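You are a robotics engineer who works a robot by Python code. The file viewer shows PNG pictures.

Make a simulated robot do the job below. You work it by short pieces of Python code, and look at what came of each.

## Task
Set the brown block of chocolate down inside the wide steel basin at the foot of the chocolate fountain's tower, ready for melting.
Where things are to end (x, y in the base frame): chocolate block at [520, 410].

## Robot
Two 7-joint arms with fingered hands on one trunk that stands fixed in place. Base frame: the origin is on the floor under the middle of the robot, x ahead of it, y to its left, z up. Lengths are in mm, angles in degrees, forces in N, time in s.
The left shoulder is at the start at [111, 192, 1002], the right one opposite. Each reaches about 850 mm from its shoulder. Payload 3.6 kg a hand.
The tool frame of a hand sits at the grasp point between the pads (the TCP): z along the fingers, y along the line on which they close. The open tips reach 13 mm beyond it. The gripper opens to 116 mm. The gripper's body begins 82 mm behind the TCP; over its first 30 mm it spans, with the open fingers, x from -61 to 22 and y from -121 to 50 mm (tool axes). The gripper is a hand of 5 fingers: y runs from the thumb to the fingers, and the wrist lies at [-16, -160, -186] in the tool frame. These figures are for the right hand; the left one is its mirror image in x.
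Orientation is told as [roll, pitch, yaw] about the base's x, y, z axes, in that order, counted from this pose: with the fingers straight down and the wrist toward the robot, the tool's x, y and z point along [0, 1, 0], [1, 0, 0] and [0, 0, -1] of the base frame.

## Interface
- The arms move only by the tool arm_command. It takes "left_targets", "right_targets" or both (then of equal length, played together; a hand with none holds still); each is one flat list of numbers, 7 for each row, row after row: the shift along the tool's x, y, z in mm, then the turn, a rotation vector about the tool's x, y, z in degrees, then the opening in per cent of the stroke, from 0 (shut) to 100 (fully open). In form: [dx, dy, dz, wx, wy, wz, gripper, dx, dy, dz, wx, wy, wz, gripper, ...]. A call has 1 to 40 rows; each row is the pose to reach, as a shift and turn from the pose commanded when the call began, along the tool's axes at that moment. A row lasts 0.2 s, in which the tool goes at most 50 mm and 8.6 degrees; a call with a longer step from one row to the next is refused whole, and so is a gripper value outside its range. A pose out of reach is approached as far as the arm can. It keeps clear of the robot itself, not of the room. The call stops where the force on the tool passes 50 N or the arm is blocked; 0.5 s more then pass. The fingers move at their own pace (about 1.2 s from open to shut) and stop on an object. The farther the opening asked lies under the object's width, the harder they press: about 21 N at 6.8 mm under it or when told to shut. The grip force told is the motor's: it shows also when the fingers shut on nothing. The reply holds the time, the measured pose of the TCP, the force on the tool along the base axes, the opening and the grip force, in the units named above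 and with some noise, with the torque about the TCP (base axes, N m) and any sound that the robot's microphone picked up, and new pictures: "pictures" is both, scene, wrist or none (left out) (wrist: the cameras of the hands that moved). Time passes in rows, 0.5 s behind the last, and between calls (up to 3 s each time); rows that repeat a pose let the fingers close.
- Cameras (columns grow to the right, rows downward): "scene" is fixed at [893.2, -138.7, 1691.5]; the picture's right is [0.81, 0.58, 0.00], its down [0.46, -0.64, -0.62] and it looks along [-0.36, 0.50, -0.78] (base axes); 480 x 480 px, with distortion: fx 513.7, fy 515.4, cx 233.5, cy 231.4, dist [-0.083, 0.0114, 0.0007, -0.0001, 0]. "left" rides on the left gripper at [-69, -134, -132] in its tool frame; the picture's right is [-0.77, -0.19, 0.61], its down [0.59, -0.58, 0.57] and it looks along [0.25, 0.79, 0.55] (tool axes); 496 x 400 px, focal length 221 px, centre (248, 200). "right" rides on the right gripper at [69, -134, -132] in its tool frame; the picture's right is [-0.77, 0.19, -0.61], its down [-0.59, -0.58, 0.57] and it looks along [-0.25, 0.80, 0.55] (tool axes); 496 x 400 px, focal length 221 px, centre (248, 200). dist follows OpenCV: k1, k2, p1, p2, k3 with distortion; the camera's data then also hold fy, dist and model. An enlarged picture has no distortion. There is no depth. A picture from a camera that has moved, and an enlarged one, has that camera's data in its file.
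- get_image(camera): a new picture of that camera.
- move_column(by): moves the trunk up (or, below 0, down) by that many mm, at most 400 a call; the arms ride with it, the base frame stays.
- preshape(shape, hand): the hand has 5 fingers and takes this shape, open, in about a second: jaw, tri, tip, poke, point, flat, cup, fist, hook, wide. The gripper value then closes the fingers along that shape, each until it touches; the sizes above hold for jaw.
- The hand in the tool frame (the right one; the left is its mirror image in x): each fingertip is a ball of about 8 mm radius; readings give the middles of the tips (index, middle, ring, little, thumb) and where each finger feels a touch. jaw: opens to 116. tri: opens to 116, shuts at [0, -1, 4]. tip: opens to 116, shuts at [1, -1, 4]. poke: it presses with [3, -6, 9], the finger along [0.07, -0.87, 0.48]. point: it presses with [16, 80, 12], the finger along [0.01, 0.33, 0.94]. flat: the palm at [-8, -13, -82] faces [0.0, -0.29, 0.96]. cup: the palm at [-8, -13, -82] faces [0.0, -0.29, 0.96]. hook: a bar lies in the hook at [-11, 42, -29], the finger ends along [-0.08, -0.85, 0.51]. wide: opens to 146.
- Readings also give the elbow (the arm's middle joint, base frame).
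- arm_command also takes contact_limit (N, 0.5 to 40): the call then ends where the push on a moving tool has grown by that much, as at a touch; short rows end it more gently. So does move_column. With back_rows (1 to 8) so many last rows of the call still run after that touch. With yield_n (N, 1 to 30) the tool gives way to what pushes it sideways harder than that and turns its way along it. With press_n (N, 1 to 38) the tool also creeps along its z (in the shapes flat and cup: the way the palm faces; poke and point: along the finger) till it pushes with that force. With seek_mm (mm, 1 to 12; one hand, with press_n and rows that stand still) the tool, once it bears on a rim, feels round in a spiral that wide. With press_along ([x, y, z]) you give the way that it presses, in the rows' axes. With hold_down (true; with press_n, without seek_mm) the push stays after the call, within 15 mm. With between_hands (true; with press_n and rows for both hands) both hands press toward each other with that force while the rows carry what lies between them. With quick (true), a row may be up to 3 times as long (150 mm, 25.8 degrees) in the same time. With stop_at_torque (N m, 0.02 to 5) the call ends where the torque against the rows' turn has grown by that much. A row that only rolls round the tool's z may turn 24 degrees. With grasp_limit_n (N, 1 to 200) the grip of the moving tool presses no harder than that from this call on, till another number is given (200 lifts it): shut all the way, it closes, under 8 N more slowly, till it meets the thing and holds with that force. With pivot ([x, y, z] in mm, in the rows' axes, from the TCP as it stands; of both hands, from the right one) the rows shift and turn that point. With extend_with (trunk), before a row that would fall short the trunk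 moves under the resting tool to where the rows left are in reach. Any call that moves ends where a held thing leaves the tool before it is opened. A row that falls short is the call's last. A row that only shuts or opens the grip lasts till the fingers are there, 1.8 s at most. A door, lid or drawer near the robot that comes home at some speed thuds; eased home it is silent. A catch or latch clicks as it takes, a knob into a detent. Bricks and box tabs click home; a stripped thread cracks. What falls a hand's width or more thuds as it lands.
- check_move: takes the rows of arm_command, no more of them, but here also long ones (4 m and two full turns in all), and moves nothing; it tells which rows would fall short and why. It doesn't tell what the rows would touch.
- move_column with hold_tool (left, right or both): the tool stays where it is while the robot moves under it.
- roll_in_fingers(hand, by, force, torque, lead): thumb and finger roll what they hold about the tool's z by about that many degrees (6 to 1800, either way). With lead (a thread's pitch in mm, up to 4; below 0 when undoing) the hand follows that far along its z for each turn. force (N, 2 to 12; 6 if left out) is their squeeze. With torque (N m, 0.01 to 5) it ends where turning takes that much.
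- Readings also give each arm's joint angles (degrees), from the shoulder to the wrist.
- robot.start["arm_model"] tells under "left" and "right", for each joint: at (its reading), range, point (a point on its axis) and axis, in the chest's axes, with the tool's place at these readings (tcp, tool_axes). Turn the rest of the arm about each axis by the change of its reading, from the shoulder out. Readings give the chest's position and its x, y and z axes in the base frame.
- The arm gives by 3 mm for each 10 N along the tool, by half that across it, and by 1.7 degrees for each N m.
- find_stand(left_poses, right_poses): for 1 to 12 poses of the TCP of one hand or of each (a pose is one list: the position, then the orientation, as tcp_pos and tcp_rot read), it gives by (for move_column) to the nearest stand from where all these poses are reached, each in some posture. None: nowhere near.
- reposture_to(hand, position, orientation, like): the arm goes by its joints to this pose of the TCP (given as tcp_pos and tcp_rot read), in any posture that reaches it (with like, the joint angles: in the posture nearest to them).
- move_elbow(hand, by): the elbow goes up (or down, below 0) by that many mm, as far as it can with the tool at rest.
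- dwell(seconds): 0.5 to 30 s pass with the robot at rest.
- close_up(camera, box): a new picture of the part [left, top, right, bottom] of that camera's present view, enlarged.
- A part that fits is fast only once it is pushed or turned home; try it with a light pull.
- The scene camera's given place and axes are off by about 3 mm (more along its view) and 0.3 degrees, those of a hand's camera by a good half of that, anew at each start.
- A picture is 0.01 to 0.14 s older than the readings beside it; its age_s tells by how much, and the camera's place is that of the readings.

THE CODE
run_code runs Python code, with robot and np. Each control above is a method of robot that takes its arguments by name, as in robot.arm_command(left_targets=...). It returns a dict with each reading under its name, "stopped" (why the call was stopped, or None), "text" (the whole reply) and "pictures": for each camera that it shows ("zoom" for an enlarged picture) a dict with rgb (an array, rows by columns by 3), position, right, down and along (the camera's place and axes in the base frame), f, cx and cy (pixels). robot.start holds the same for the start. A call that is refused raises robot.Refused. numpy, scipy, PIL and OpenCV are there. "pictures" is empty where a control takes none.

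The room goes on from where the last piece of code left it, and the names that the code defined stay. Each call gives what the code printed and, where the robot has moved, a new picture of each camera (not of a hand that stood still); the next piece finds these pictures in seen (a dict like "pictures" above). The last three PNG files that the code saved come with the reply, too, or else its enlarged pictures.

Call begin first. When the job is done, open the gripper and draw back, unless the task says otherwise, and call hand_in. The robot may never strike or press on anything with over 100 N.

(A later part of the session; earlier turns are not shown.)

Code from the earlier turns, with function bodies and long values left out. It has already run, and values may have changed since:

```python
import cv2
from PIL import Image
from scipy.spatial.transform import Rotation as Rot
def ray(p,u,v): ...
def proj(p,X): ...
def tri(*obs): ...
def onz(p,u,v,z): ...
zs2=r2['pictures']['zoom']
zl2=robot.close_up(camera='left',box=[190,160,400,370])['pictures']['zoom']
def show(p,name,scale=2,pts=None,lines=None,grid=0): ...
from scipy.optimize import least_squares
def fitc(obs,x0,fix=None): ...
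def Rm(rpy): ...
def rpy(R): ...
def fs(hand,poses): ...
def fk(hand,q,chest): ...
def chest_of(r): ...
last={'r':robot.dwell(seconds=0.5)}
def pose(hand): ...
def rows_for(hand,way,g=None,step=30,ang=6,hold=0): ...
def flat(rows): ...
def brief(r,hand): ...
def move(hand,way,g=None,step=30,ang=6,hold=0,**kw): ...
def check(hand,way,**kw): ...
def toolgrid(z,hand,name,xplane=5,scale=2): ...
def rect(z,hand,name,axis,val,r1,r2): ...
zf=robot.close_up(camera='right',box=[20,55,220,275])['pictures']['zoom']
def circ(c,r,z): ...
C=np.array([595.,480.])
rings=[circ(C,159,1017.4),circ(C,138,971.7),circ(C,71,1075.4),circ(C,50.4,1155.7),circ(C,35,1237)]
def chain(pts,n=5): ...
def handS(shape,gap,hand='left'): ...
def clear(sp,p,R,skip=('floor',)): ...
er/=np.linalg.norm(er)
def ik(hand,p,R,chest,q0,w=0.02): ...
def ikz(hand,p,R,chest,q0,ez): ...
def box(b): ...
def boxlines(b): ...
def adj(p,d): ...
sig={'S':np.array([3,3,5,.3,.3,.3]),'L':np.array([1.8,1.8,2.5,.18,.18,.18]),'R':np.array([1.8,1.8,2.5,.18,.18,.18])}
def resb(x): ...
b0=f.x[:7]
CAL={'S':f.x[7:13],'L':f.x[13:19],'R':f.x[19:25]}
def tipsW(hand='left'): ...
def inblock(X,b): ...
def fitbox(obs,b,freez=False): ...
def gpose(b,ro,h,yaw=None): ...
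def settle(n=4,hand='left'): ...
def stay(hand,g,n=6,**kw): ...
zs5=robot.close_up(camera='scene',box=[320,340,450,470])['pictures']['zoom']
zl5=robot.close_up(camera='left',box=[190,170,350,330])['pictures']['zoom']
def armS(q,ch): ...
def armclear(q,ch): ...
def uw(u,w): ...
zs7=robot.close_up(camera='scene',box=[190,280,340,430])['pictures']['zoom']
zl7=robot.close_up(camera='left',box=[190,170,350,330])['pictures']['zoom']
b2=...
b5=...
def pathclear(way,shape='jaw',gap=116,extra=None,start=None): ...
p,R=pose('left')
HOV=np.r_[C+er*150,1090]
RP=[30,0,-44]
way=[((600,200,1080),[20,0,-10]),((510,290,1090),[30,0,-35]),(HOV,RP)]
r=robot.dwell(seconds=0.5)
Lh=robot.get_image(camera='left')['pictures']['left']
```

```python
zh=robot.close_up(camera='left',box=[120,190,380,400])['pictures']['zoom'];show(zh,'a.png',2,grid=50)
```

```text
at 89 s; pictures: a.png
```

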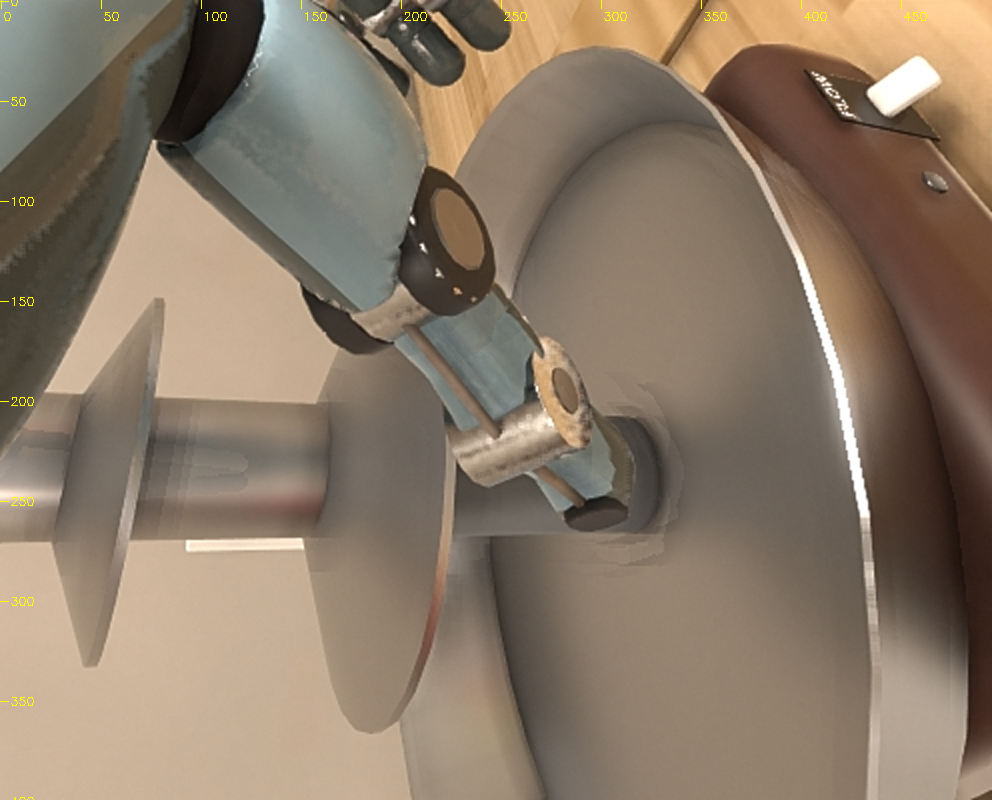

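```python
data={'rim':[('S',zs2,[(130,530),(150,455),(210,385),(320,329),(650,360),(750,428),(800,505),(810,580),(780,675),(715,742),(600,787),(490,798),(360,778),(250,728),(165,645)]),
 ('L',zl2,[(385,97),(450,71),(520,66),(600,86),(675,155),(711,250),(705,370),(665,480),(600,575),(500,655),(400,692),(310,693),(215,650),(160,570),(145,480)]),
 ('L',zh,[(460,165),(510,90),(595,47),(670,68),(745,152),(800,258),(843,410),(867,540),(876,670),(872,790),(410,790)]),
 ('R',zf,[(146,520),(175,455),(250,405),(580,356),(670,388),(708,450),(690,515),(600,580),(480,620),(350,631),(220,602),(165,568)])],
 'floor':[('S',zs2,[(178,600),(200,520),(260,462),(315,432),(660,475),(720,540),(743,620),(725,700)]),('L',zl2,[(440,155),(520,143),(600,168),(660,225),(692,300),(690,400),(380,655),(300,630),(245,560)]),
 ('L',zh,[(517,280),(560,187),(615,138),(680,120),(490,560),(505,660),(540,780)]),('R',zf,[(228,560),(260,495),(340,447),(560,417),(640,440),(680,495)])],
 't1':[('S',zs2,[(322,435),(345,380),(400,347),(600,375),(637,450),(605,515),(490,549),(390,528),(340,485)]),('L',zl2,[(350,135),(400,145),(430,185),(433,240),(405,310),(360,362),(330,388)]),
 ('L',zh,[(448,450),(446,530),(432,620),(405,705),(372,733)]),('R',zf,[(302,393),(340,423),(420,436),(510,420),(562,380)])]}
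tt=np.linspace(0,2*np.pi,1441)
def resf(x):
    D={'S':x[8:14],'L':x[14:20],'R':x[20:26]};r=[]
    for n,(z_,rad) in zip(['rim','floor','t1'],x[2:8].reshape(3,2)):
        X=np.stack([x[0]+rad*np.cos(tt),x[1]+rad*np.sin(tt),np.full(len(tt),z_)],1)
        for c,p,pts in data[n]:
            q=adj(p,D[c]);uv=proj(q,X);dist=np.linalg.norm(X-q['position'],axis=1)
            for u,v in pts:
                w=np.array([u/2-.25,v/2-.25]);i=min(np.linalg.norm(uv-w,axis=1).argmin(),1439);t=uv[i+1]-uv[i];t/=np.linalg.norm(t)
                d=w-uv[i];r.append((d[0]*t[1]-d[1]*t[0])*dist[i]/p['f']/1.5)
    for c in D: r+=list((D[c]-CAL[c])/sig[c]/0.7)
    return np.array(r)
f=least_squares(resf,np.r_[595,480,1016,159,970,138,1074,71,CAL['S'],CAL['L'],CAL['R']],diff_step=None,x_scale='jac');print(f.x[:8].round(1),f.x[8:].reshape(3,6).round(2),np.abs(f.fun).max())
xf=f.x;C=xf[:2].copy();rings=[circ(C,xf[3],xf[2]),circ(C,xf[5],xf[4]),circ(C,xf[7],xf[6])]
CF={'S':xf[8:14],'L':xf[14:20],'R':xf[20:26]}
show(adj(zh,CF['L']),'a.png',2,lines=rings);show(adj(zs2,CF['S']),'b.png',2,lines=rings,pts=[[520,410,xf[4]]])
```

```text
[ 590.5  478.4 1014.6  159.5  969.1  137.6 1073.3   70.4] [[-1.45  0.64 -1.16 -0.06 -0.29  0.1 ]
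 [ 0.65  2.28 -4.22 -0.12  0.07  0.11]
 [-0.79 -0.28 -0.94  0.05 -0.05 -0.  ]] 2.2366734761984444
at 89 s; pictures: a.png, b.png
```

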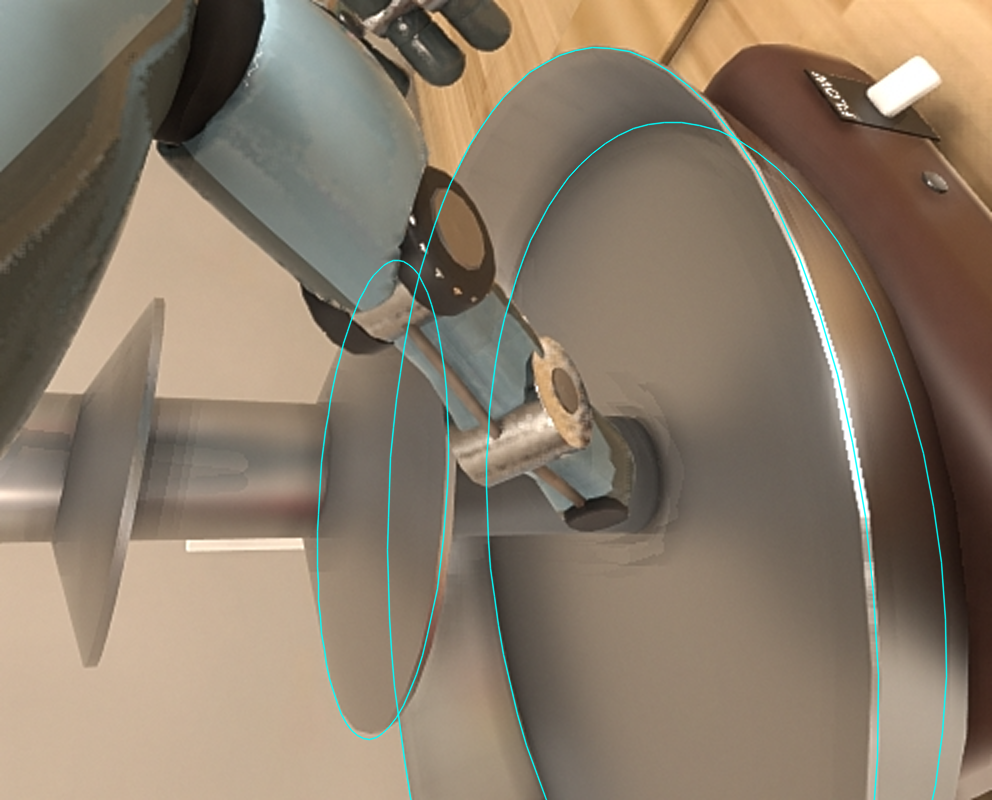

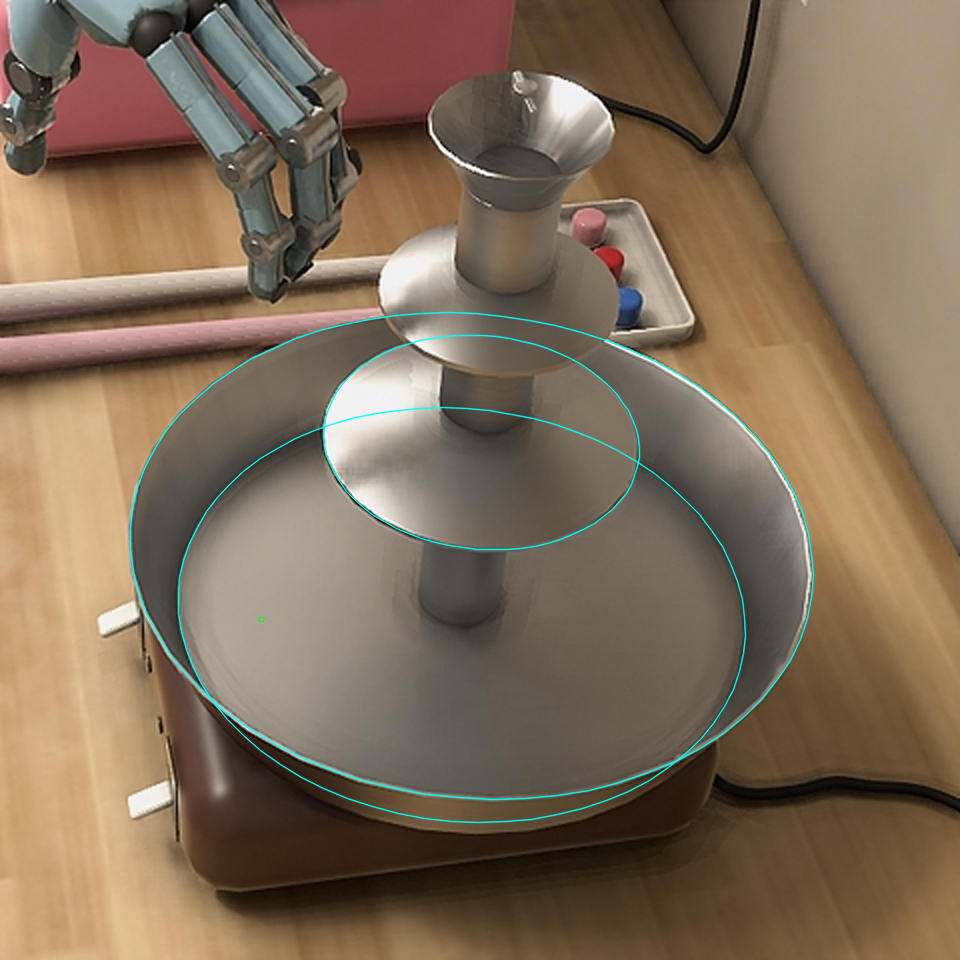

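```python
C=np.array([591.2,478.8]);ZF=969.3;er=np.array([520,410.])-C;print(np.linalg.norm(er));er/=np.linalg.norm(er);YT=np.degrees(np.arctan2(er[1],er[0]))+90;print(YT)
prof={'floor':[(0,ZF),(137.5,ZF)],'wall':[(137.5,ZF),(158,1015)],'out':[(161,1015),(141,ZF-5)],'tower':[(21,ZF),(21,1245)],'tier1':[(71,1070),(71,1074),(20,1091)],'tier2':[(51,1150),(51,1153),(20,1168)],'crown':[(21,1208),(36,1235)]}
def gpose2(b,ro,pi,h,off=0):
    R=Rm([ro,pi,b[3]]);tip=R@[0,0,4.5];n=np.array([-np.sin(np.radians(b[3])),np.cos(np.radians(b[3]))])
    return np.r_[b[:2]+n*off-tip[:2],b[2]+h-tip[2]],R
def blockS(b,p,R):
    B=box(np.r_[b[:4],95.6,42.1,38]);pts=[]
    for l in boxlines(np.r_[b[:2],b[2]+1,b[3],95.6,42.1,38]): pts+=list(np.linspace(l[0],l[1],7))
    T=(np.array(pts)-p)@R;return np.c_[T,np.ones(len(T))]
for ro in [28,32,36]:
  for dy in [0,3,5]:
    for off in [0,2.5]:
        bt=np.r_[520,410,ZF,YT+dy,b0[4:]];p,R=gpose2(bt,ro,1.5,24,off);sp,nm=handS('jaw',110);ex=blockS(bt,p,R)
        out=[]
        for dz in [0,15,30,45]:
            c=clear(sp,p+[0,0,dz],R);cb=clear(ex,p+[0,0,dz],R)
            out.append((round(c['wall'][0]),round(c['tier1'][0]),round(cb['wall'][0])))
        print(ro,dy,off,out)
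```

```text
99.00949449421509
-45.98211716322419
28 0 0 [(6, 10, 7), (13, 12, 13), (20, 13, 19), (29, 18, 25)]
28 0 2.5 [(8, 8, 7), (15, 9, 13), (22, 11, 19), (31, 16, 25)]
28 3 0 [(9, 9, 5), (15, 9, 11), (22, 10, 18), (31, 14, 24)]
28 3 2.5 [(11, 6, 5), (17, 7, 11), (24, 8, 18), (33, 13, 24)]
28 5 0 [(11, 8, 4), (17, 8, 10), (24, 8, 16), (33, 12, 23)]
28 5 2.5 [(13, 5, 4), (19, 5, 10), (26, 6, 16), (34, 10, 23)]
32 0 0 [(4, 16, 7), (11, 16, 13), (19, 17, 19), (28, 21, 25)]
32 0 2.5 [(6, 13, 7), (13, 14, 13), (20, 15, 19), (30, 19, 25)]
32 3 0 [(6, 14, 5), (13, 13, 11), (21, 14, 18), (31, 17, 24)]
32 3 2.5 [(9, 12, 5), (15, 11, 11), (23, 12, 18), (32, 16, 24)]
32 5 0 [(8, 13, 4), (15, 12, 10), (22, 12, 16), (32, 15, 23)]
32 5 2.5 [(10, 10, 4), (17, 9, 10), (24, 10, 16), (34, 13, 23)]
36 0 0 [(2, 21, 7), (10, 20, 13), (17, 20, 19), (28, 24, 25)]
36 0 2.5 [(4, 19, 7), (11, 18, 13), (19, 18, 19), (29, 22, 25)]
36 3 0 [(3, 19, 5), (12, 17, 11), (19, 17, 18), (30, 20, 24)]
36 3 2.5 [(5, 17, 5), (13, 15, 11), (21, 15, 18), (31, 18, 24)]
36 5 0 [(5, 18, 4), (13, 16, 10), (21, 15, 16), (31, 18, 23)]
36 5 2.5 [(7, 15, 4), (15, 13, 10), (23, 13, 16), (33, 16, 23)]
at 89 s; pictures: none, as the robot has not moved
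```

```python
bt=np.r_[520,410,ZF,YT+2,b0[4:]];PT,RT=gpose2(bt,31,1.5,24,2.5);print(PT,rpy(RT))
e3=np.r_[er,0]
way=[(PT+e3*18+[0,0,65],RT)]
pathclear(way+[(PT+[0,0,30],RT),(PT,RT)],gap=110)
r=move('left',way,g=94,step=12,hold=2)
r=move('left',[(PT+[0,0,30],RT)],step=8,hold=1,contact_limit=3)
def nowclear(gap=110):
    sp,nm=handS('jaw',gap);c=clear(sp,*pose('left'));print({k:(round(float(v[0]),1),nm[v[1]]) for k,v in c.items() if v[0]<40})
nowclear()
if r['stopped'] is None:
    r=move('left',[(PT,RT)],step=5,hold=2,contact_limit=3);nowclear()
z=robot.close_up(camera='scene',box=[170,70,350,250])['pictures']['zoom'];show(adj(z,CF['S']),'a.png',2,pts=tipsW(),lines=boxlines(bt))
z=robot.close_up(camera='left',box=[100,100,400,400])['pictures']['zoom'];show(adj(z,CF['L']),'b.png',2,lines=rings)
```

```text
[520.19926962 410.06107804 997.15593107] [ 31.           1.5        -43.98211716]
  to [ 507.  398. 1062.] {'wall': (34.6, 'index', 1.0), 'out': (36.2, 'index', 1.0), 'tier1': (31.7, 'ring', 1.0), 'tier2': (49.3, 'little', 1.0)}
  to [ 520.  410. 1027.] {'wall': (22.2, 'index', 1.0), 'out': (24.7, 'index', 1.0), 'tier1': (11.8, 'little', 1.0), 'tier2': (43.1, 'little', 0.86)}
  to [520. 410. 997.] {'wall': (8.4, 'index', 1.0), 'out': (11.1, 'index', 1.0), 'tier1': (10.9, 'little', 1.0), 'tier2': (43.3, 'palmL', 0.0)}
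stopped None | pos [507.3, 398.5, 1060.3] rot [30.7, 1.6, -44.0] F [-0.5, 0.4, 0.3] T [-0.01, -0.02, 0.02] gap 108.5 gf 0.1 
 q [147.2, 124.7, -97.8, 108.9, 109.5, -67.8, -41.0] elbow [98.3, 489.4, 1076.8] chest [82.0, 0.4, 1007.8]
stopped None | pos [521.0, 408.3, 1029.4] rot [31.3, 1.5, -43.8] F [-0.3, 0.2, 0.7] T [-0.01, 0.0, 0.03] gap 108.5 gf 0.1 
 q [144.2, 125.8, -101.9, 109.3, 109.1, -61.4, -44.5] elbow [93.2, 490.5, 1070.3] chest [82.1, 0.5, 1007.7]
{'wall': (22.6, 'index'), 'out': (24.8, 'index'), 'tier1': (13.8, 'little')}
stopped None | pos [519.3, 409.9, 997.2] rot [30.8, 1.6, -43.9] F [0.4, -0.2, 0.1] T [0.03, 0.01, -0.01] gap 108.5 gf 0.1 
 q [144.2, 128.5, -106.5, 112.0, 107.7, -57.7, -45.8] elbow [82.7, 491.0, 1061.5] chest [82.0, 0.5, 1007.7]
{'wall': (8.2, 'index'), 'out': (10.9, 'index'), 'tier1': (11.2, 'little')}
at 94 s; pictures: scene, left, a.png, b.png
```

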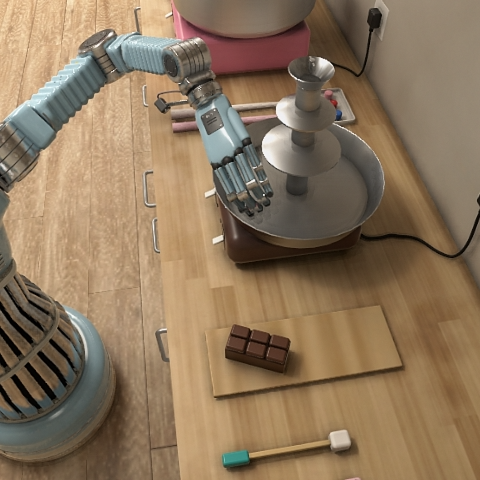

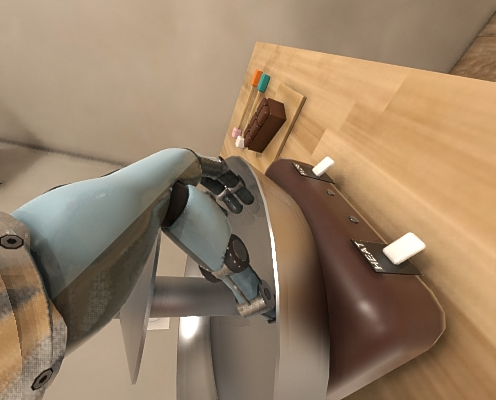

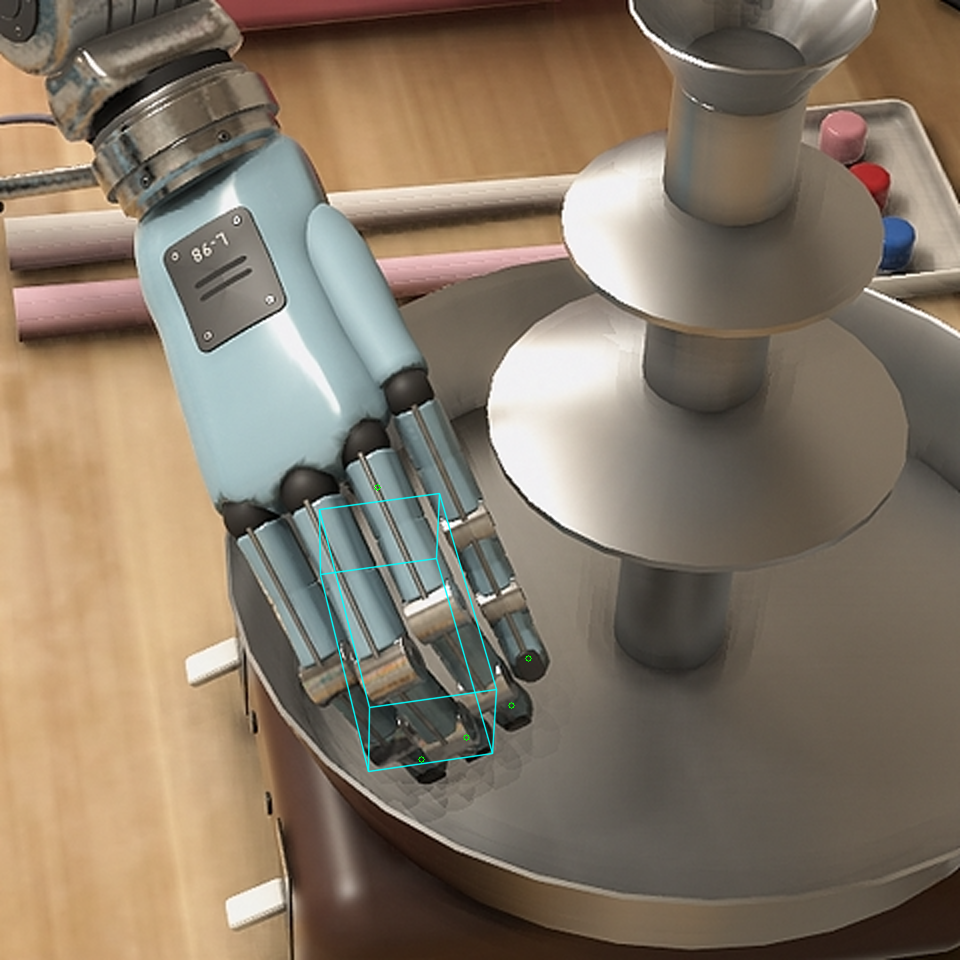

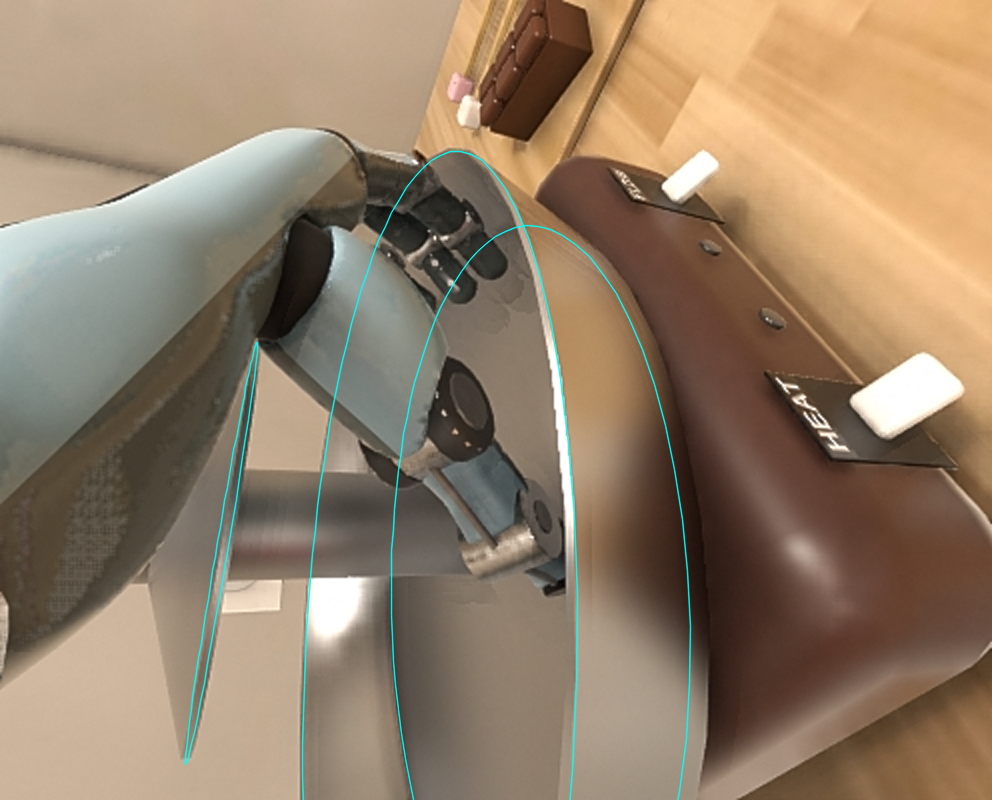

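```python
r=move('left',[(PT+[0,0,30],RT),(PT+e3*18+[0,0,65],RT)],step=8,contact_limit=4)
assert r['stopped'] is None
r=move('left',[(HOV,RP)],g=100,step=15)
b2[2]=891.5
G2,RG2=gpose2(b2,31,1.5,24,2.5);print(G2,rpy(RG2))
way=[((510,290,1090),[30,0,-35]),((600,200,1060),[30,0,-10]),(G2+[0,0,75],RG2)]
pathclear(way);check('left',way+[(G2,RG2)])
```

```text
stopped None | pos [506.3, 396.7, 1061.7] rot [31.1, 1.5, -44.2] F [0.3, -0.1, 0.7] T [0.02, -0.01, 0.0] gap 108.5 gf 0.1 
 q [145.9, 124.7, -96.6, 108.9, 110.0, -67.3, -41.6] elbow [96.0, 490.4, 1079.3] chest [82.0, 0.4, 1007.7]
stopped None | pos [485.3, 378.0, 1089.1] rot [29.8, 0.2, -44.2] F [-0.2, -0.3, -0.4] T [0.0, -0.01, -0.02] gap 115.9 gf 0.1 
 q [147.3, 124.8, -91.1, 110.7, 111.5, -72.3, -36.3] elbow [97.6, 491.7, 1076.7] chest [82.1, 0.5, 1007.7]
[705.47560974 183.49907028 919.35593107] [31.          1.5        19.12149273]
  to [ 510.  290. 1090.] {'wall': (56.7, 'index', 0.0), 'out': (56.6, 'index', 0.0)}
  to [ 600.  200. 1060.] {}
  to [705. 183. 994.] {}
17 every row is in reach
left fingertips at the last pose, as now bent (base frame): [[772.0, 201.0, 911.0], [766.0, 216.0, 920.0], [762.0, 228.0, 935.0], [758.0, 232.0, 956.0], [644.0, 164.0, 919.0]]
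at 98 s; pictures: scene, left
```

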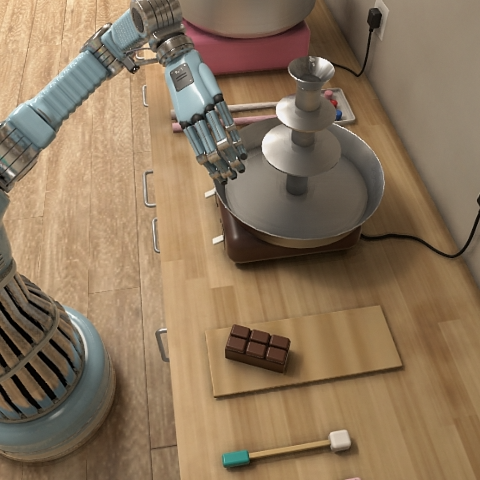

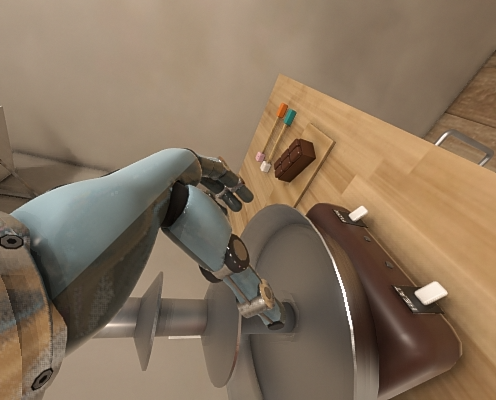

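```python
for w in way:
    r=move('left',[w]);print(armclear(r['left_joint angles'],chest_of(r)))
r=move('left',[(G2+[0,0,42],RG2)],step=12,hold=2)
print(inblock(tipsW(),b2))
zl9=robot.close_up(camera='left',box=[180,150,380,350])['pictures']['zoom'];show(adj(zl9,CAL['L']),'a.png',2,lines=boxlines(b2),pts=tipsW())
zs9=robot.close_up(camera='scene',box=[190,280,340,430])['pictures']['zoom'];show(adj(zs9,CAL['S']),'b.png',2,lines=boxlines(b2),pts=tipsW())
```

```text
stopped None | pos [509.0, 288.9, 1089.8] rot [30.0, -0.4, -34.7] F [-0.1, 0.3, -0.1] T [0.0, 0.0, -0.02] gap 115.9 gf 0.0 
 q [143.2, 113.8, -85.6, 123.5, 96.3, -69.4, -3.3] elbow [138.9, 483.1, 1120.4] chest [82.0, 0.5, 1007.7]
('out', 217, 'above counter', 117)
stopped None | pos [599.5, 202.7, 1062.1] rot [30.4, 0.0, -10.0] F [0.5, -1.4, -0.2] T [-0.01, -0.05, 0.0] gap 115.9 gf 0.1 
 q [143.5, 80.3, -95.9, 116.5, 72.9, -81.1, 42.2] elbow [277.1, 397.2, 1199.9] chest [83.0, -0.2, 1007.2]
('out', 192, 'above counter', 144)
stopped None | pos [708.2, 181.8, 993.6] rot [30.7, 2.0, 19.1] F [-0.4, 0.4, 0.0] T [0.01, -0.02, -0.01] gap 115.9 gf 0.1 
 q [132.3, 49.0, -101.9, 78.8, 69.6, -90.7, 57.9] elbow [387.6, 261.8, 1183.0] chest [82.6, -1.0, 1007.4]
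('out', 160, 'above counter', 140)
stopped None | pos [705.8, 184.7, 960.4] rot [30.9, 1.3, 19.0] F [0.1, 0.8, 0.2] T [0.0, -0.02, 0.03] gap 115.9 gf 0.0 
 q [130.8, 49.8, -104.3, 83.3, 67.9, -88.9, 63.0] elbow [387.9, 266.3, 1172.5] chest [83.2, -0.8, 1005.1]
[[ 66.6  -4.6  59.4]
 [ 66.4  10.5  67.6]
 [ 66.9  24.5  82.5]
 [ 65.2  28.8 104.1]
 [-66.1   3.5  67.5]]
at 104 s; pictures: scene, left, a.png, b.png
```

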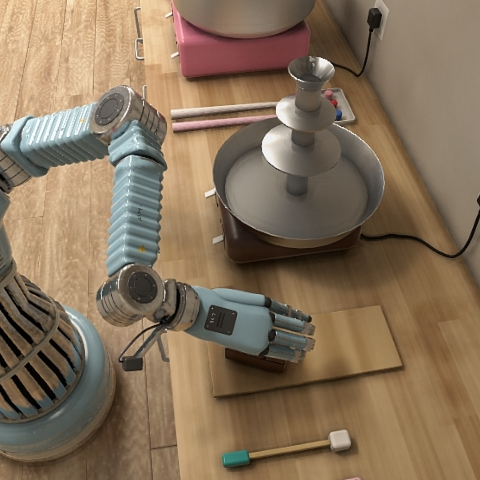

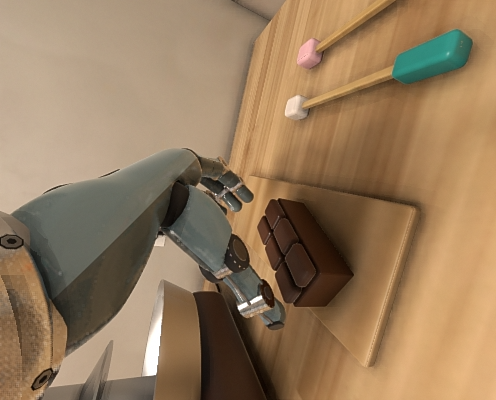

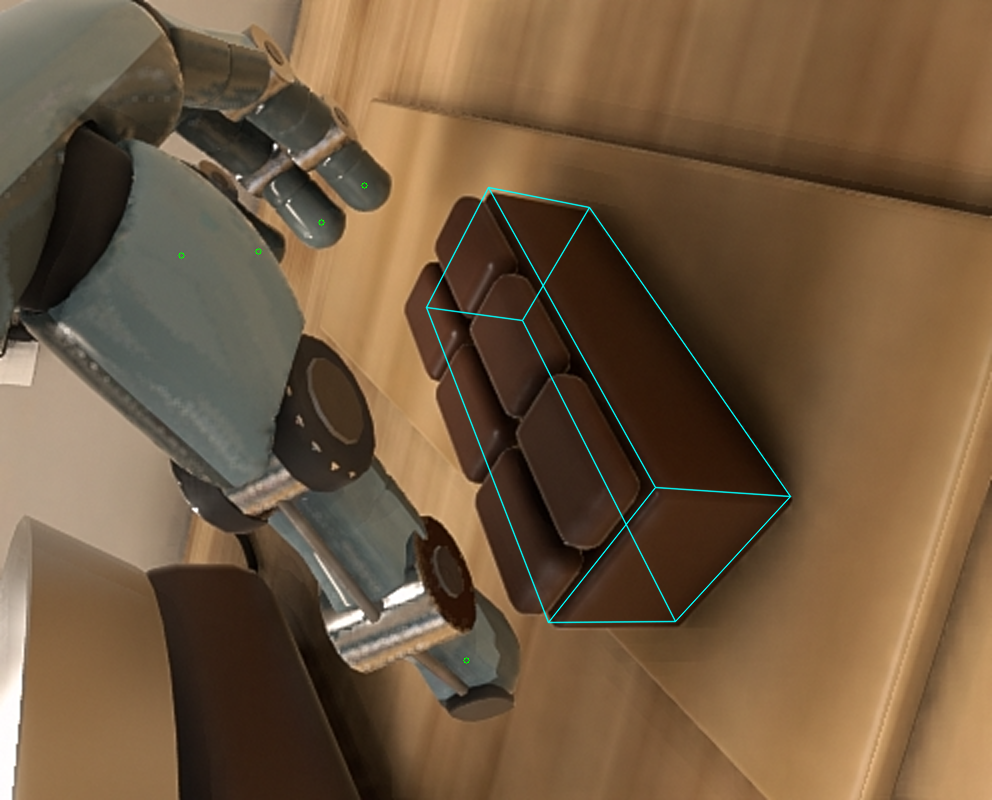

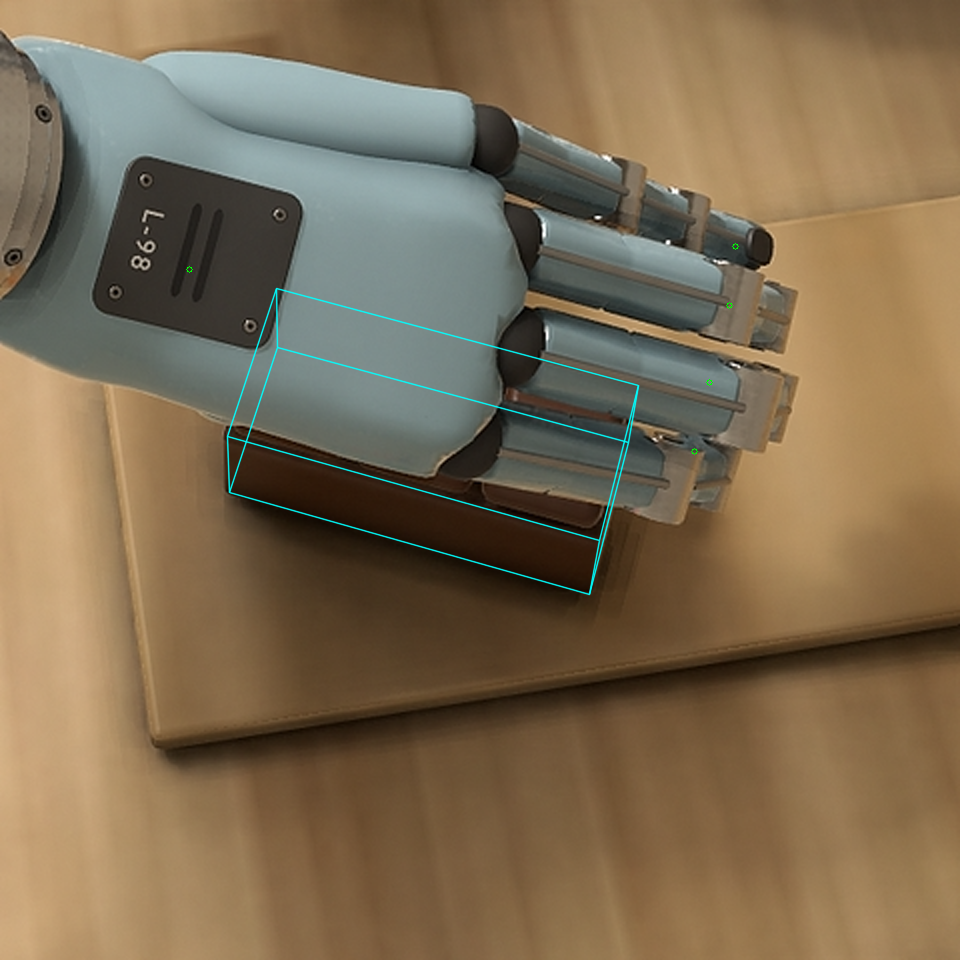

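```python
G2b=G2-2.5*RG2[:,1]*[1,1,0]
r=move('left',[(G2b+[0,0,34],RG2),(G2b,RG2)],step=6,hold=2,contact_limit=3.5)
print(inblock(tipsW(),b2))
z=robot.close_up(camera='left',box=[180,150,380,350])['pictures']['zoom'];show(adj(z,CAL['L']),'a.png',2,lines=boxlines(b2),pts=tipsW())
if r['stopped'] is None:
    r=stay('left',74,8,grasp_limit_n=16);print(r['left_mean force'],r['left_fingertips']);print(inblock(tipsW(),b2))
    zg0=robot.close_up(camera='left',box=[180,150,380,350])['pictures']['zoom'];show(adj(zg0,CAL['L']),'b.png',2,lines=boxlines(b2),pts=tipsW())
```

```text
stopped None | pos [701.8, 182.1, 918.7] rot [31.5, 1.5, 19.0] F [-0.4, -0.3, 0.7] T [-0.02, -0.01, 0.0] gap 115.9 gf 0.1 
 q [127.2, 49.1, -104.8, 86.2, 65.3, -88.5, 67.7] elbow [401.3, 269.9, 1153.3] chest [83.2, -0.7, 1005.1]
[[ 61.9  -5.7  17.4]
 [ 61.8   9.4  25.8]
 [ 62.3  23.2  40.8]
 [ 60.7  27.3  62.4]
 [-70.8   2.3  26. ]]
stopped None | pos [701.7, 180.9, 920.3] rot [31.2, 1.4, 19.1] F [-0.7, -1.0, 2.4] T [0.0, -0.04, -0.01] gap 99.3 gf 16.2 
 q [127.3, 49.1, -104.8, 86.2, 65.3, -88.5, 67.7] elbow [397.6, 268.2, 1154.5] chest [82.9, -0.8, 1005.2]
  left_touch [[-9.2, 53.9, 4.2], [10.1, 53.2, 4.9], [26.7, 50.1, -0.1], None, [-3.7, -45.6, -18.8]]
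[-0.39, -0.03, 1.21] [[-8.2, 57.5, 4.7], [10.4, 57.6, 4.6], [26.5, 58.2, -0.1], [43.7, 53.2, -15.8], [1.1, -59.6, 5.1]]
[[ 53.   -5.6  19.1]
 [ 53.3  10.2  28.8]
 [ 54.2  21.6  41.2]
 [ 49.8  28.1  63.6]
 [-64.    2.6  26.5]]
at 109 s; pictures: scene, left, a.png, b.png
```

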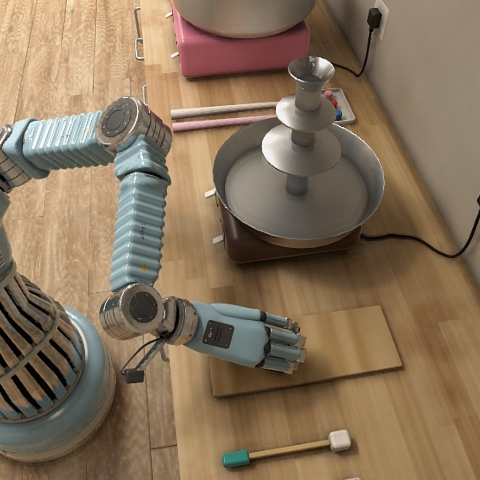

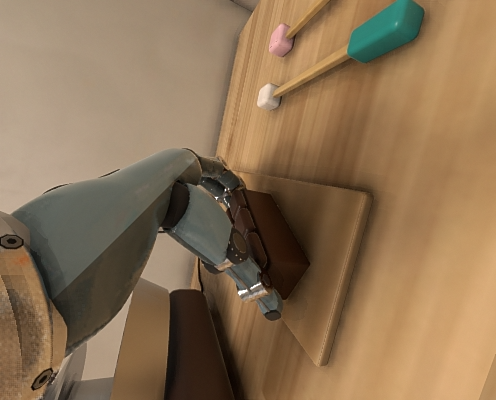

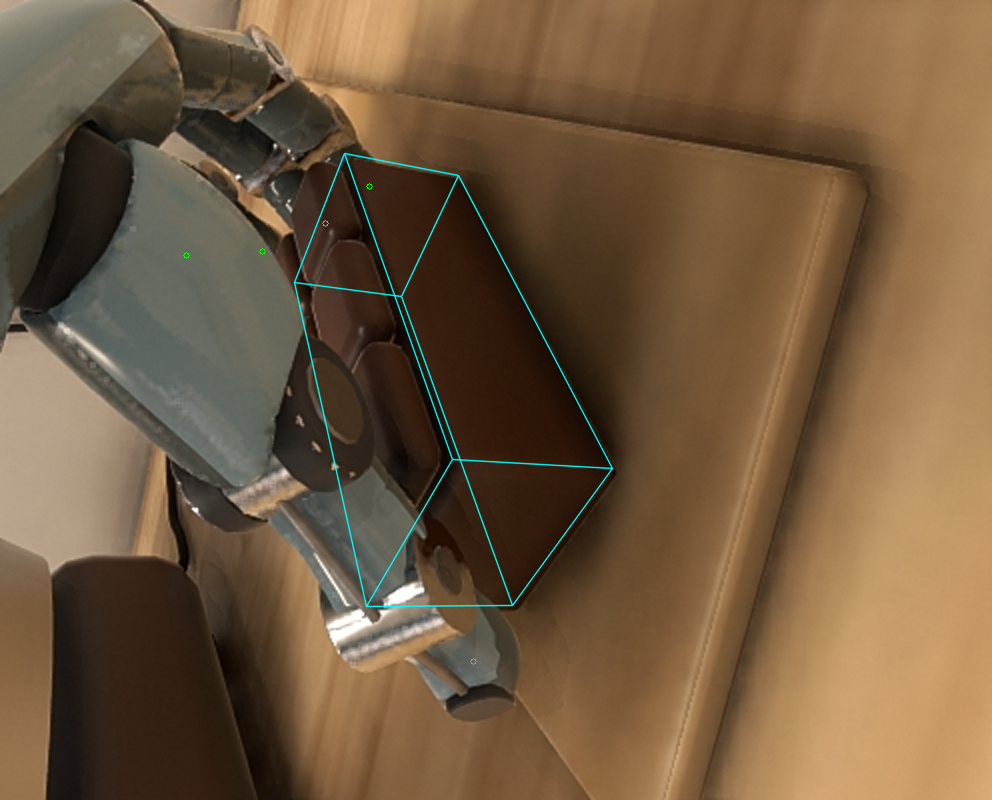

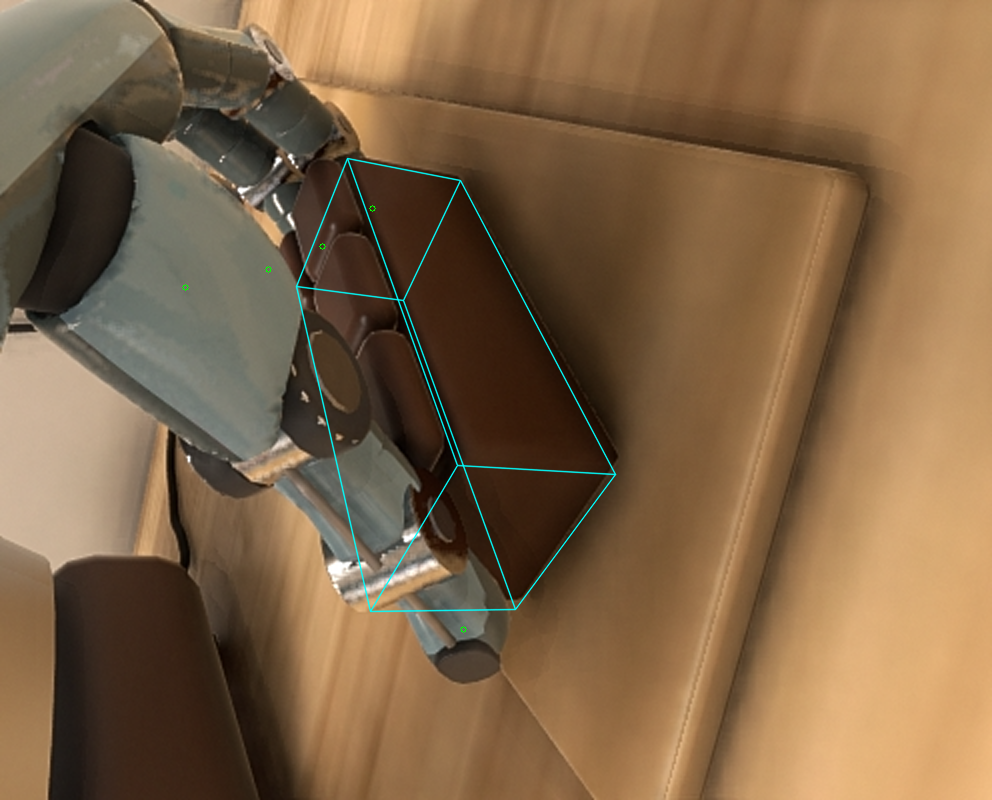

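```python
p,R=pose('left')
r=move('left',[(p+[0,0,14],None)],step=4,hold=2)
zz=[robot.close_up(camera='left',box=[220,160,360,320])['pictures']['zoom']]
for i in range(3):
    r=robot.dwell(seconds=4);last['r']=r;print(r['time'],r['left_mean force'],r.get('left_touch'),r['left_finger_gap'])
    zz.append(robot.close_up(camera='left',box=[220,160,360,320])['pictures']['zoom'])
Image.fromarray(np.vstack([np.hstack([zz[0]['rgb'],zz[1]['rgb']]),np.hstack([zz[2]['rgb'],zz[3]['rgb']])]).astype(np.uint8)).save('a.png')
show(zz[-1],'b.png',2)
```

```text
stopped None | pos [701.5, 181.9, 932.3] rot [31.2, 1.5, 19.0] F [-0.5, 0.9, -2.3] T [0.03, 0.01, 0.02] gap 99.4 gf 15.4 
 q [128.2, 49.3, -104.1, 85.5, 66.0, -89.2, 66.1] elbow [396.9, 271.2, 1155.8] chest [83.5, -0.7, 1005.1]
  left_touch [[-8.8, 54.1, 4.3], [10.4, 52.8, 4.7], [27.3, 51.5, 0.5], None, [-3.6, -45.8, -17.8]]
114.0 [-0.03, 0.07, -2.37] [[-9.2, 53.6, 3.7], [9.8, 52.8, 5.1], [27.5, 50.8, 0.3], None, [-2.8, -45.1, -18.0]] 99.4
118.0 [-0.02, 0.11, -2.47] [[-8.7, 54.3, 3.8], [8.8, 54.9, 4.1], [27.4, 52.1, -1.0], None, [-2.2, -43.8, -16.0]] 99.6
122.0 [0.11, -0.01, -2.46] [[-9.0, 55.0, 4.3], [8.5, 54.0, 4.1], [27.5, 52.2, -0.5], None, [-3.5, -44.3, -15.2]] 99.6
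at 122 s; pictures: scene, left, a.png, b.png
```

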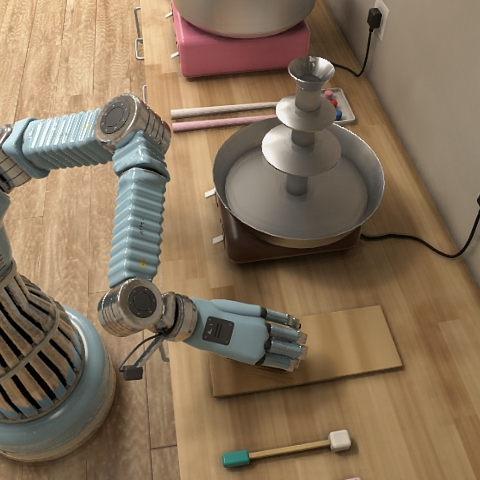

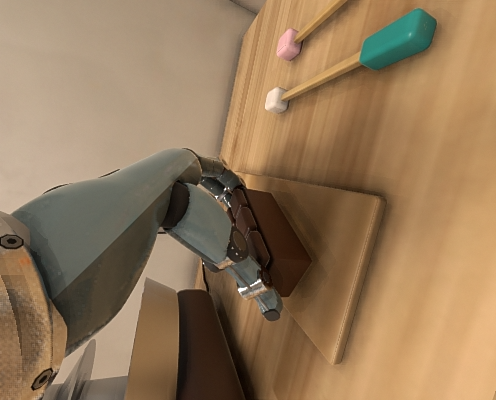

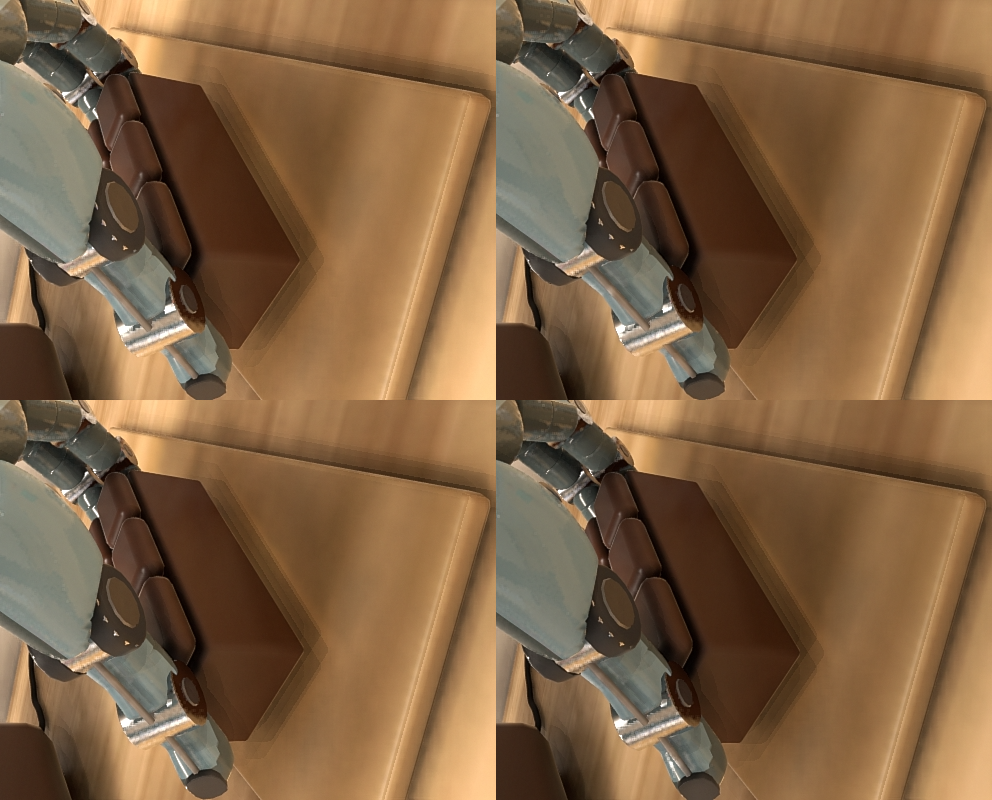

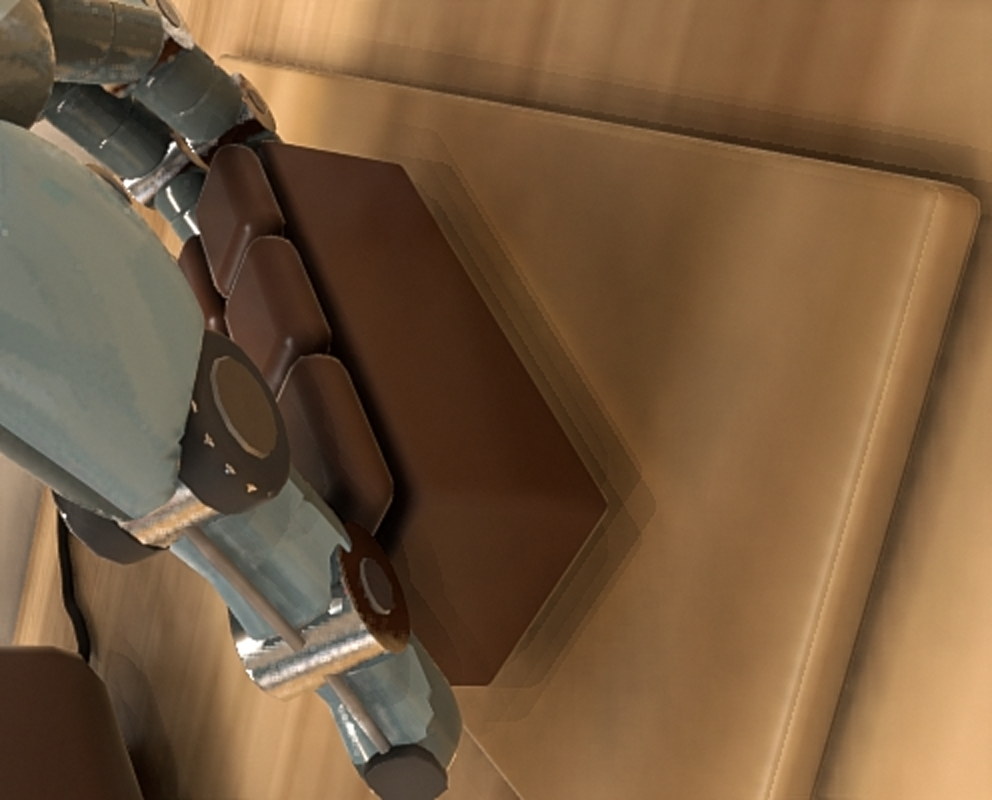

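```python
for i in range(2):
    r=robot.dwell(seconds=5);last['r']=r;print(r['time'],r['left_mean force'],r.get('left_touch'),r['left_finger_gap'])
    zz.append(robot.close_up(camera='left',box=[220,160,360,320])['pictures']['zoom'])
show(zz[-1],'b.png',2)
def corner(z):
    im=cv2.GaussianBlur(z['rgb'].astype(np.float32),(3,3),0);m=(im[...,1]<70)&(im[...,0]>im[...,1]*1.35);m[:200]=0;m[:,:230]=0;m[330:]=0;m[:,340:]=0
    ys,xs=np.nonzero(m);i=xs>=xs.max()-1;return xs.max(),ys[i].mean().round(1),m.sum()
print([corner(z) for z in zz])
```

```text
127.0 [-0.06, 0.17, -2.52] [[-8.9, 56.1, 4.3], [9.1, 54.2, 3.6], [27.4, 51.0, 0.1], None, [-2.5, -43.7, -15.8]] 99.6
132.0 [0.1, 0.01, -2.38] [[-9.7, 54.1, 4.0], [9.7, 53.7, 3.8], [27.2, 50.7, -0.1], None, [-3.2, -43.6, -15.2]] 99.6
[(np.int64(311), np.float64(244.0), np.int64(8630)), (np.int64(316), np.float64(248.1), np.int64(9584)), (np.int64(317), np.float64(234.2), np.int64(9661)), (np.int64(323), np.float64(205.9), np.int64(10292)), (np.int64(322), np.float64(209.3), np.int64(10392)), (np.int64(324), np.float64(204.1), np.int64(10516))]
at 132 s; pictures: scene, b.png
```

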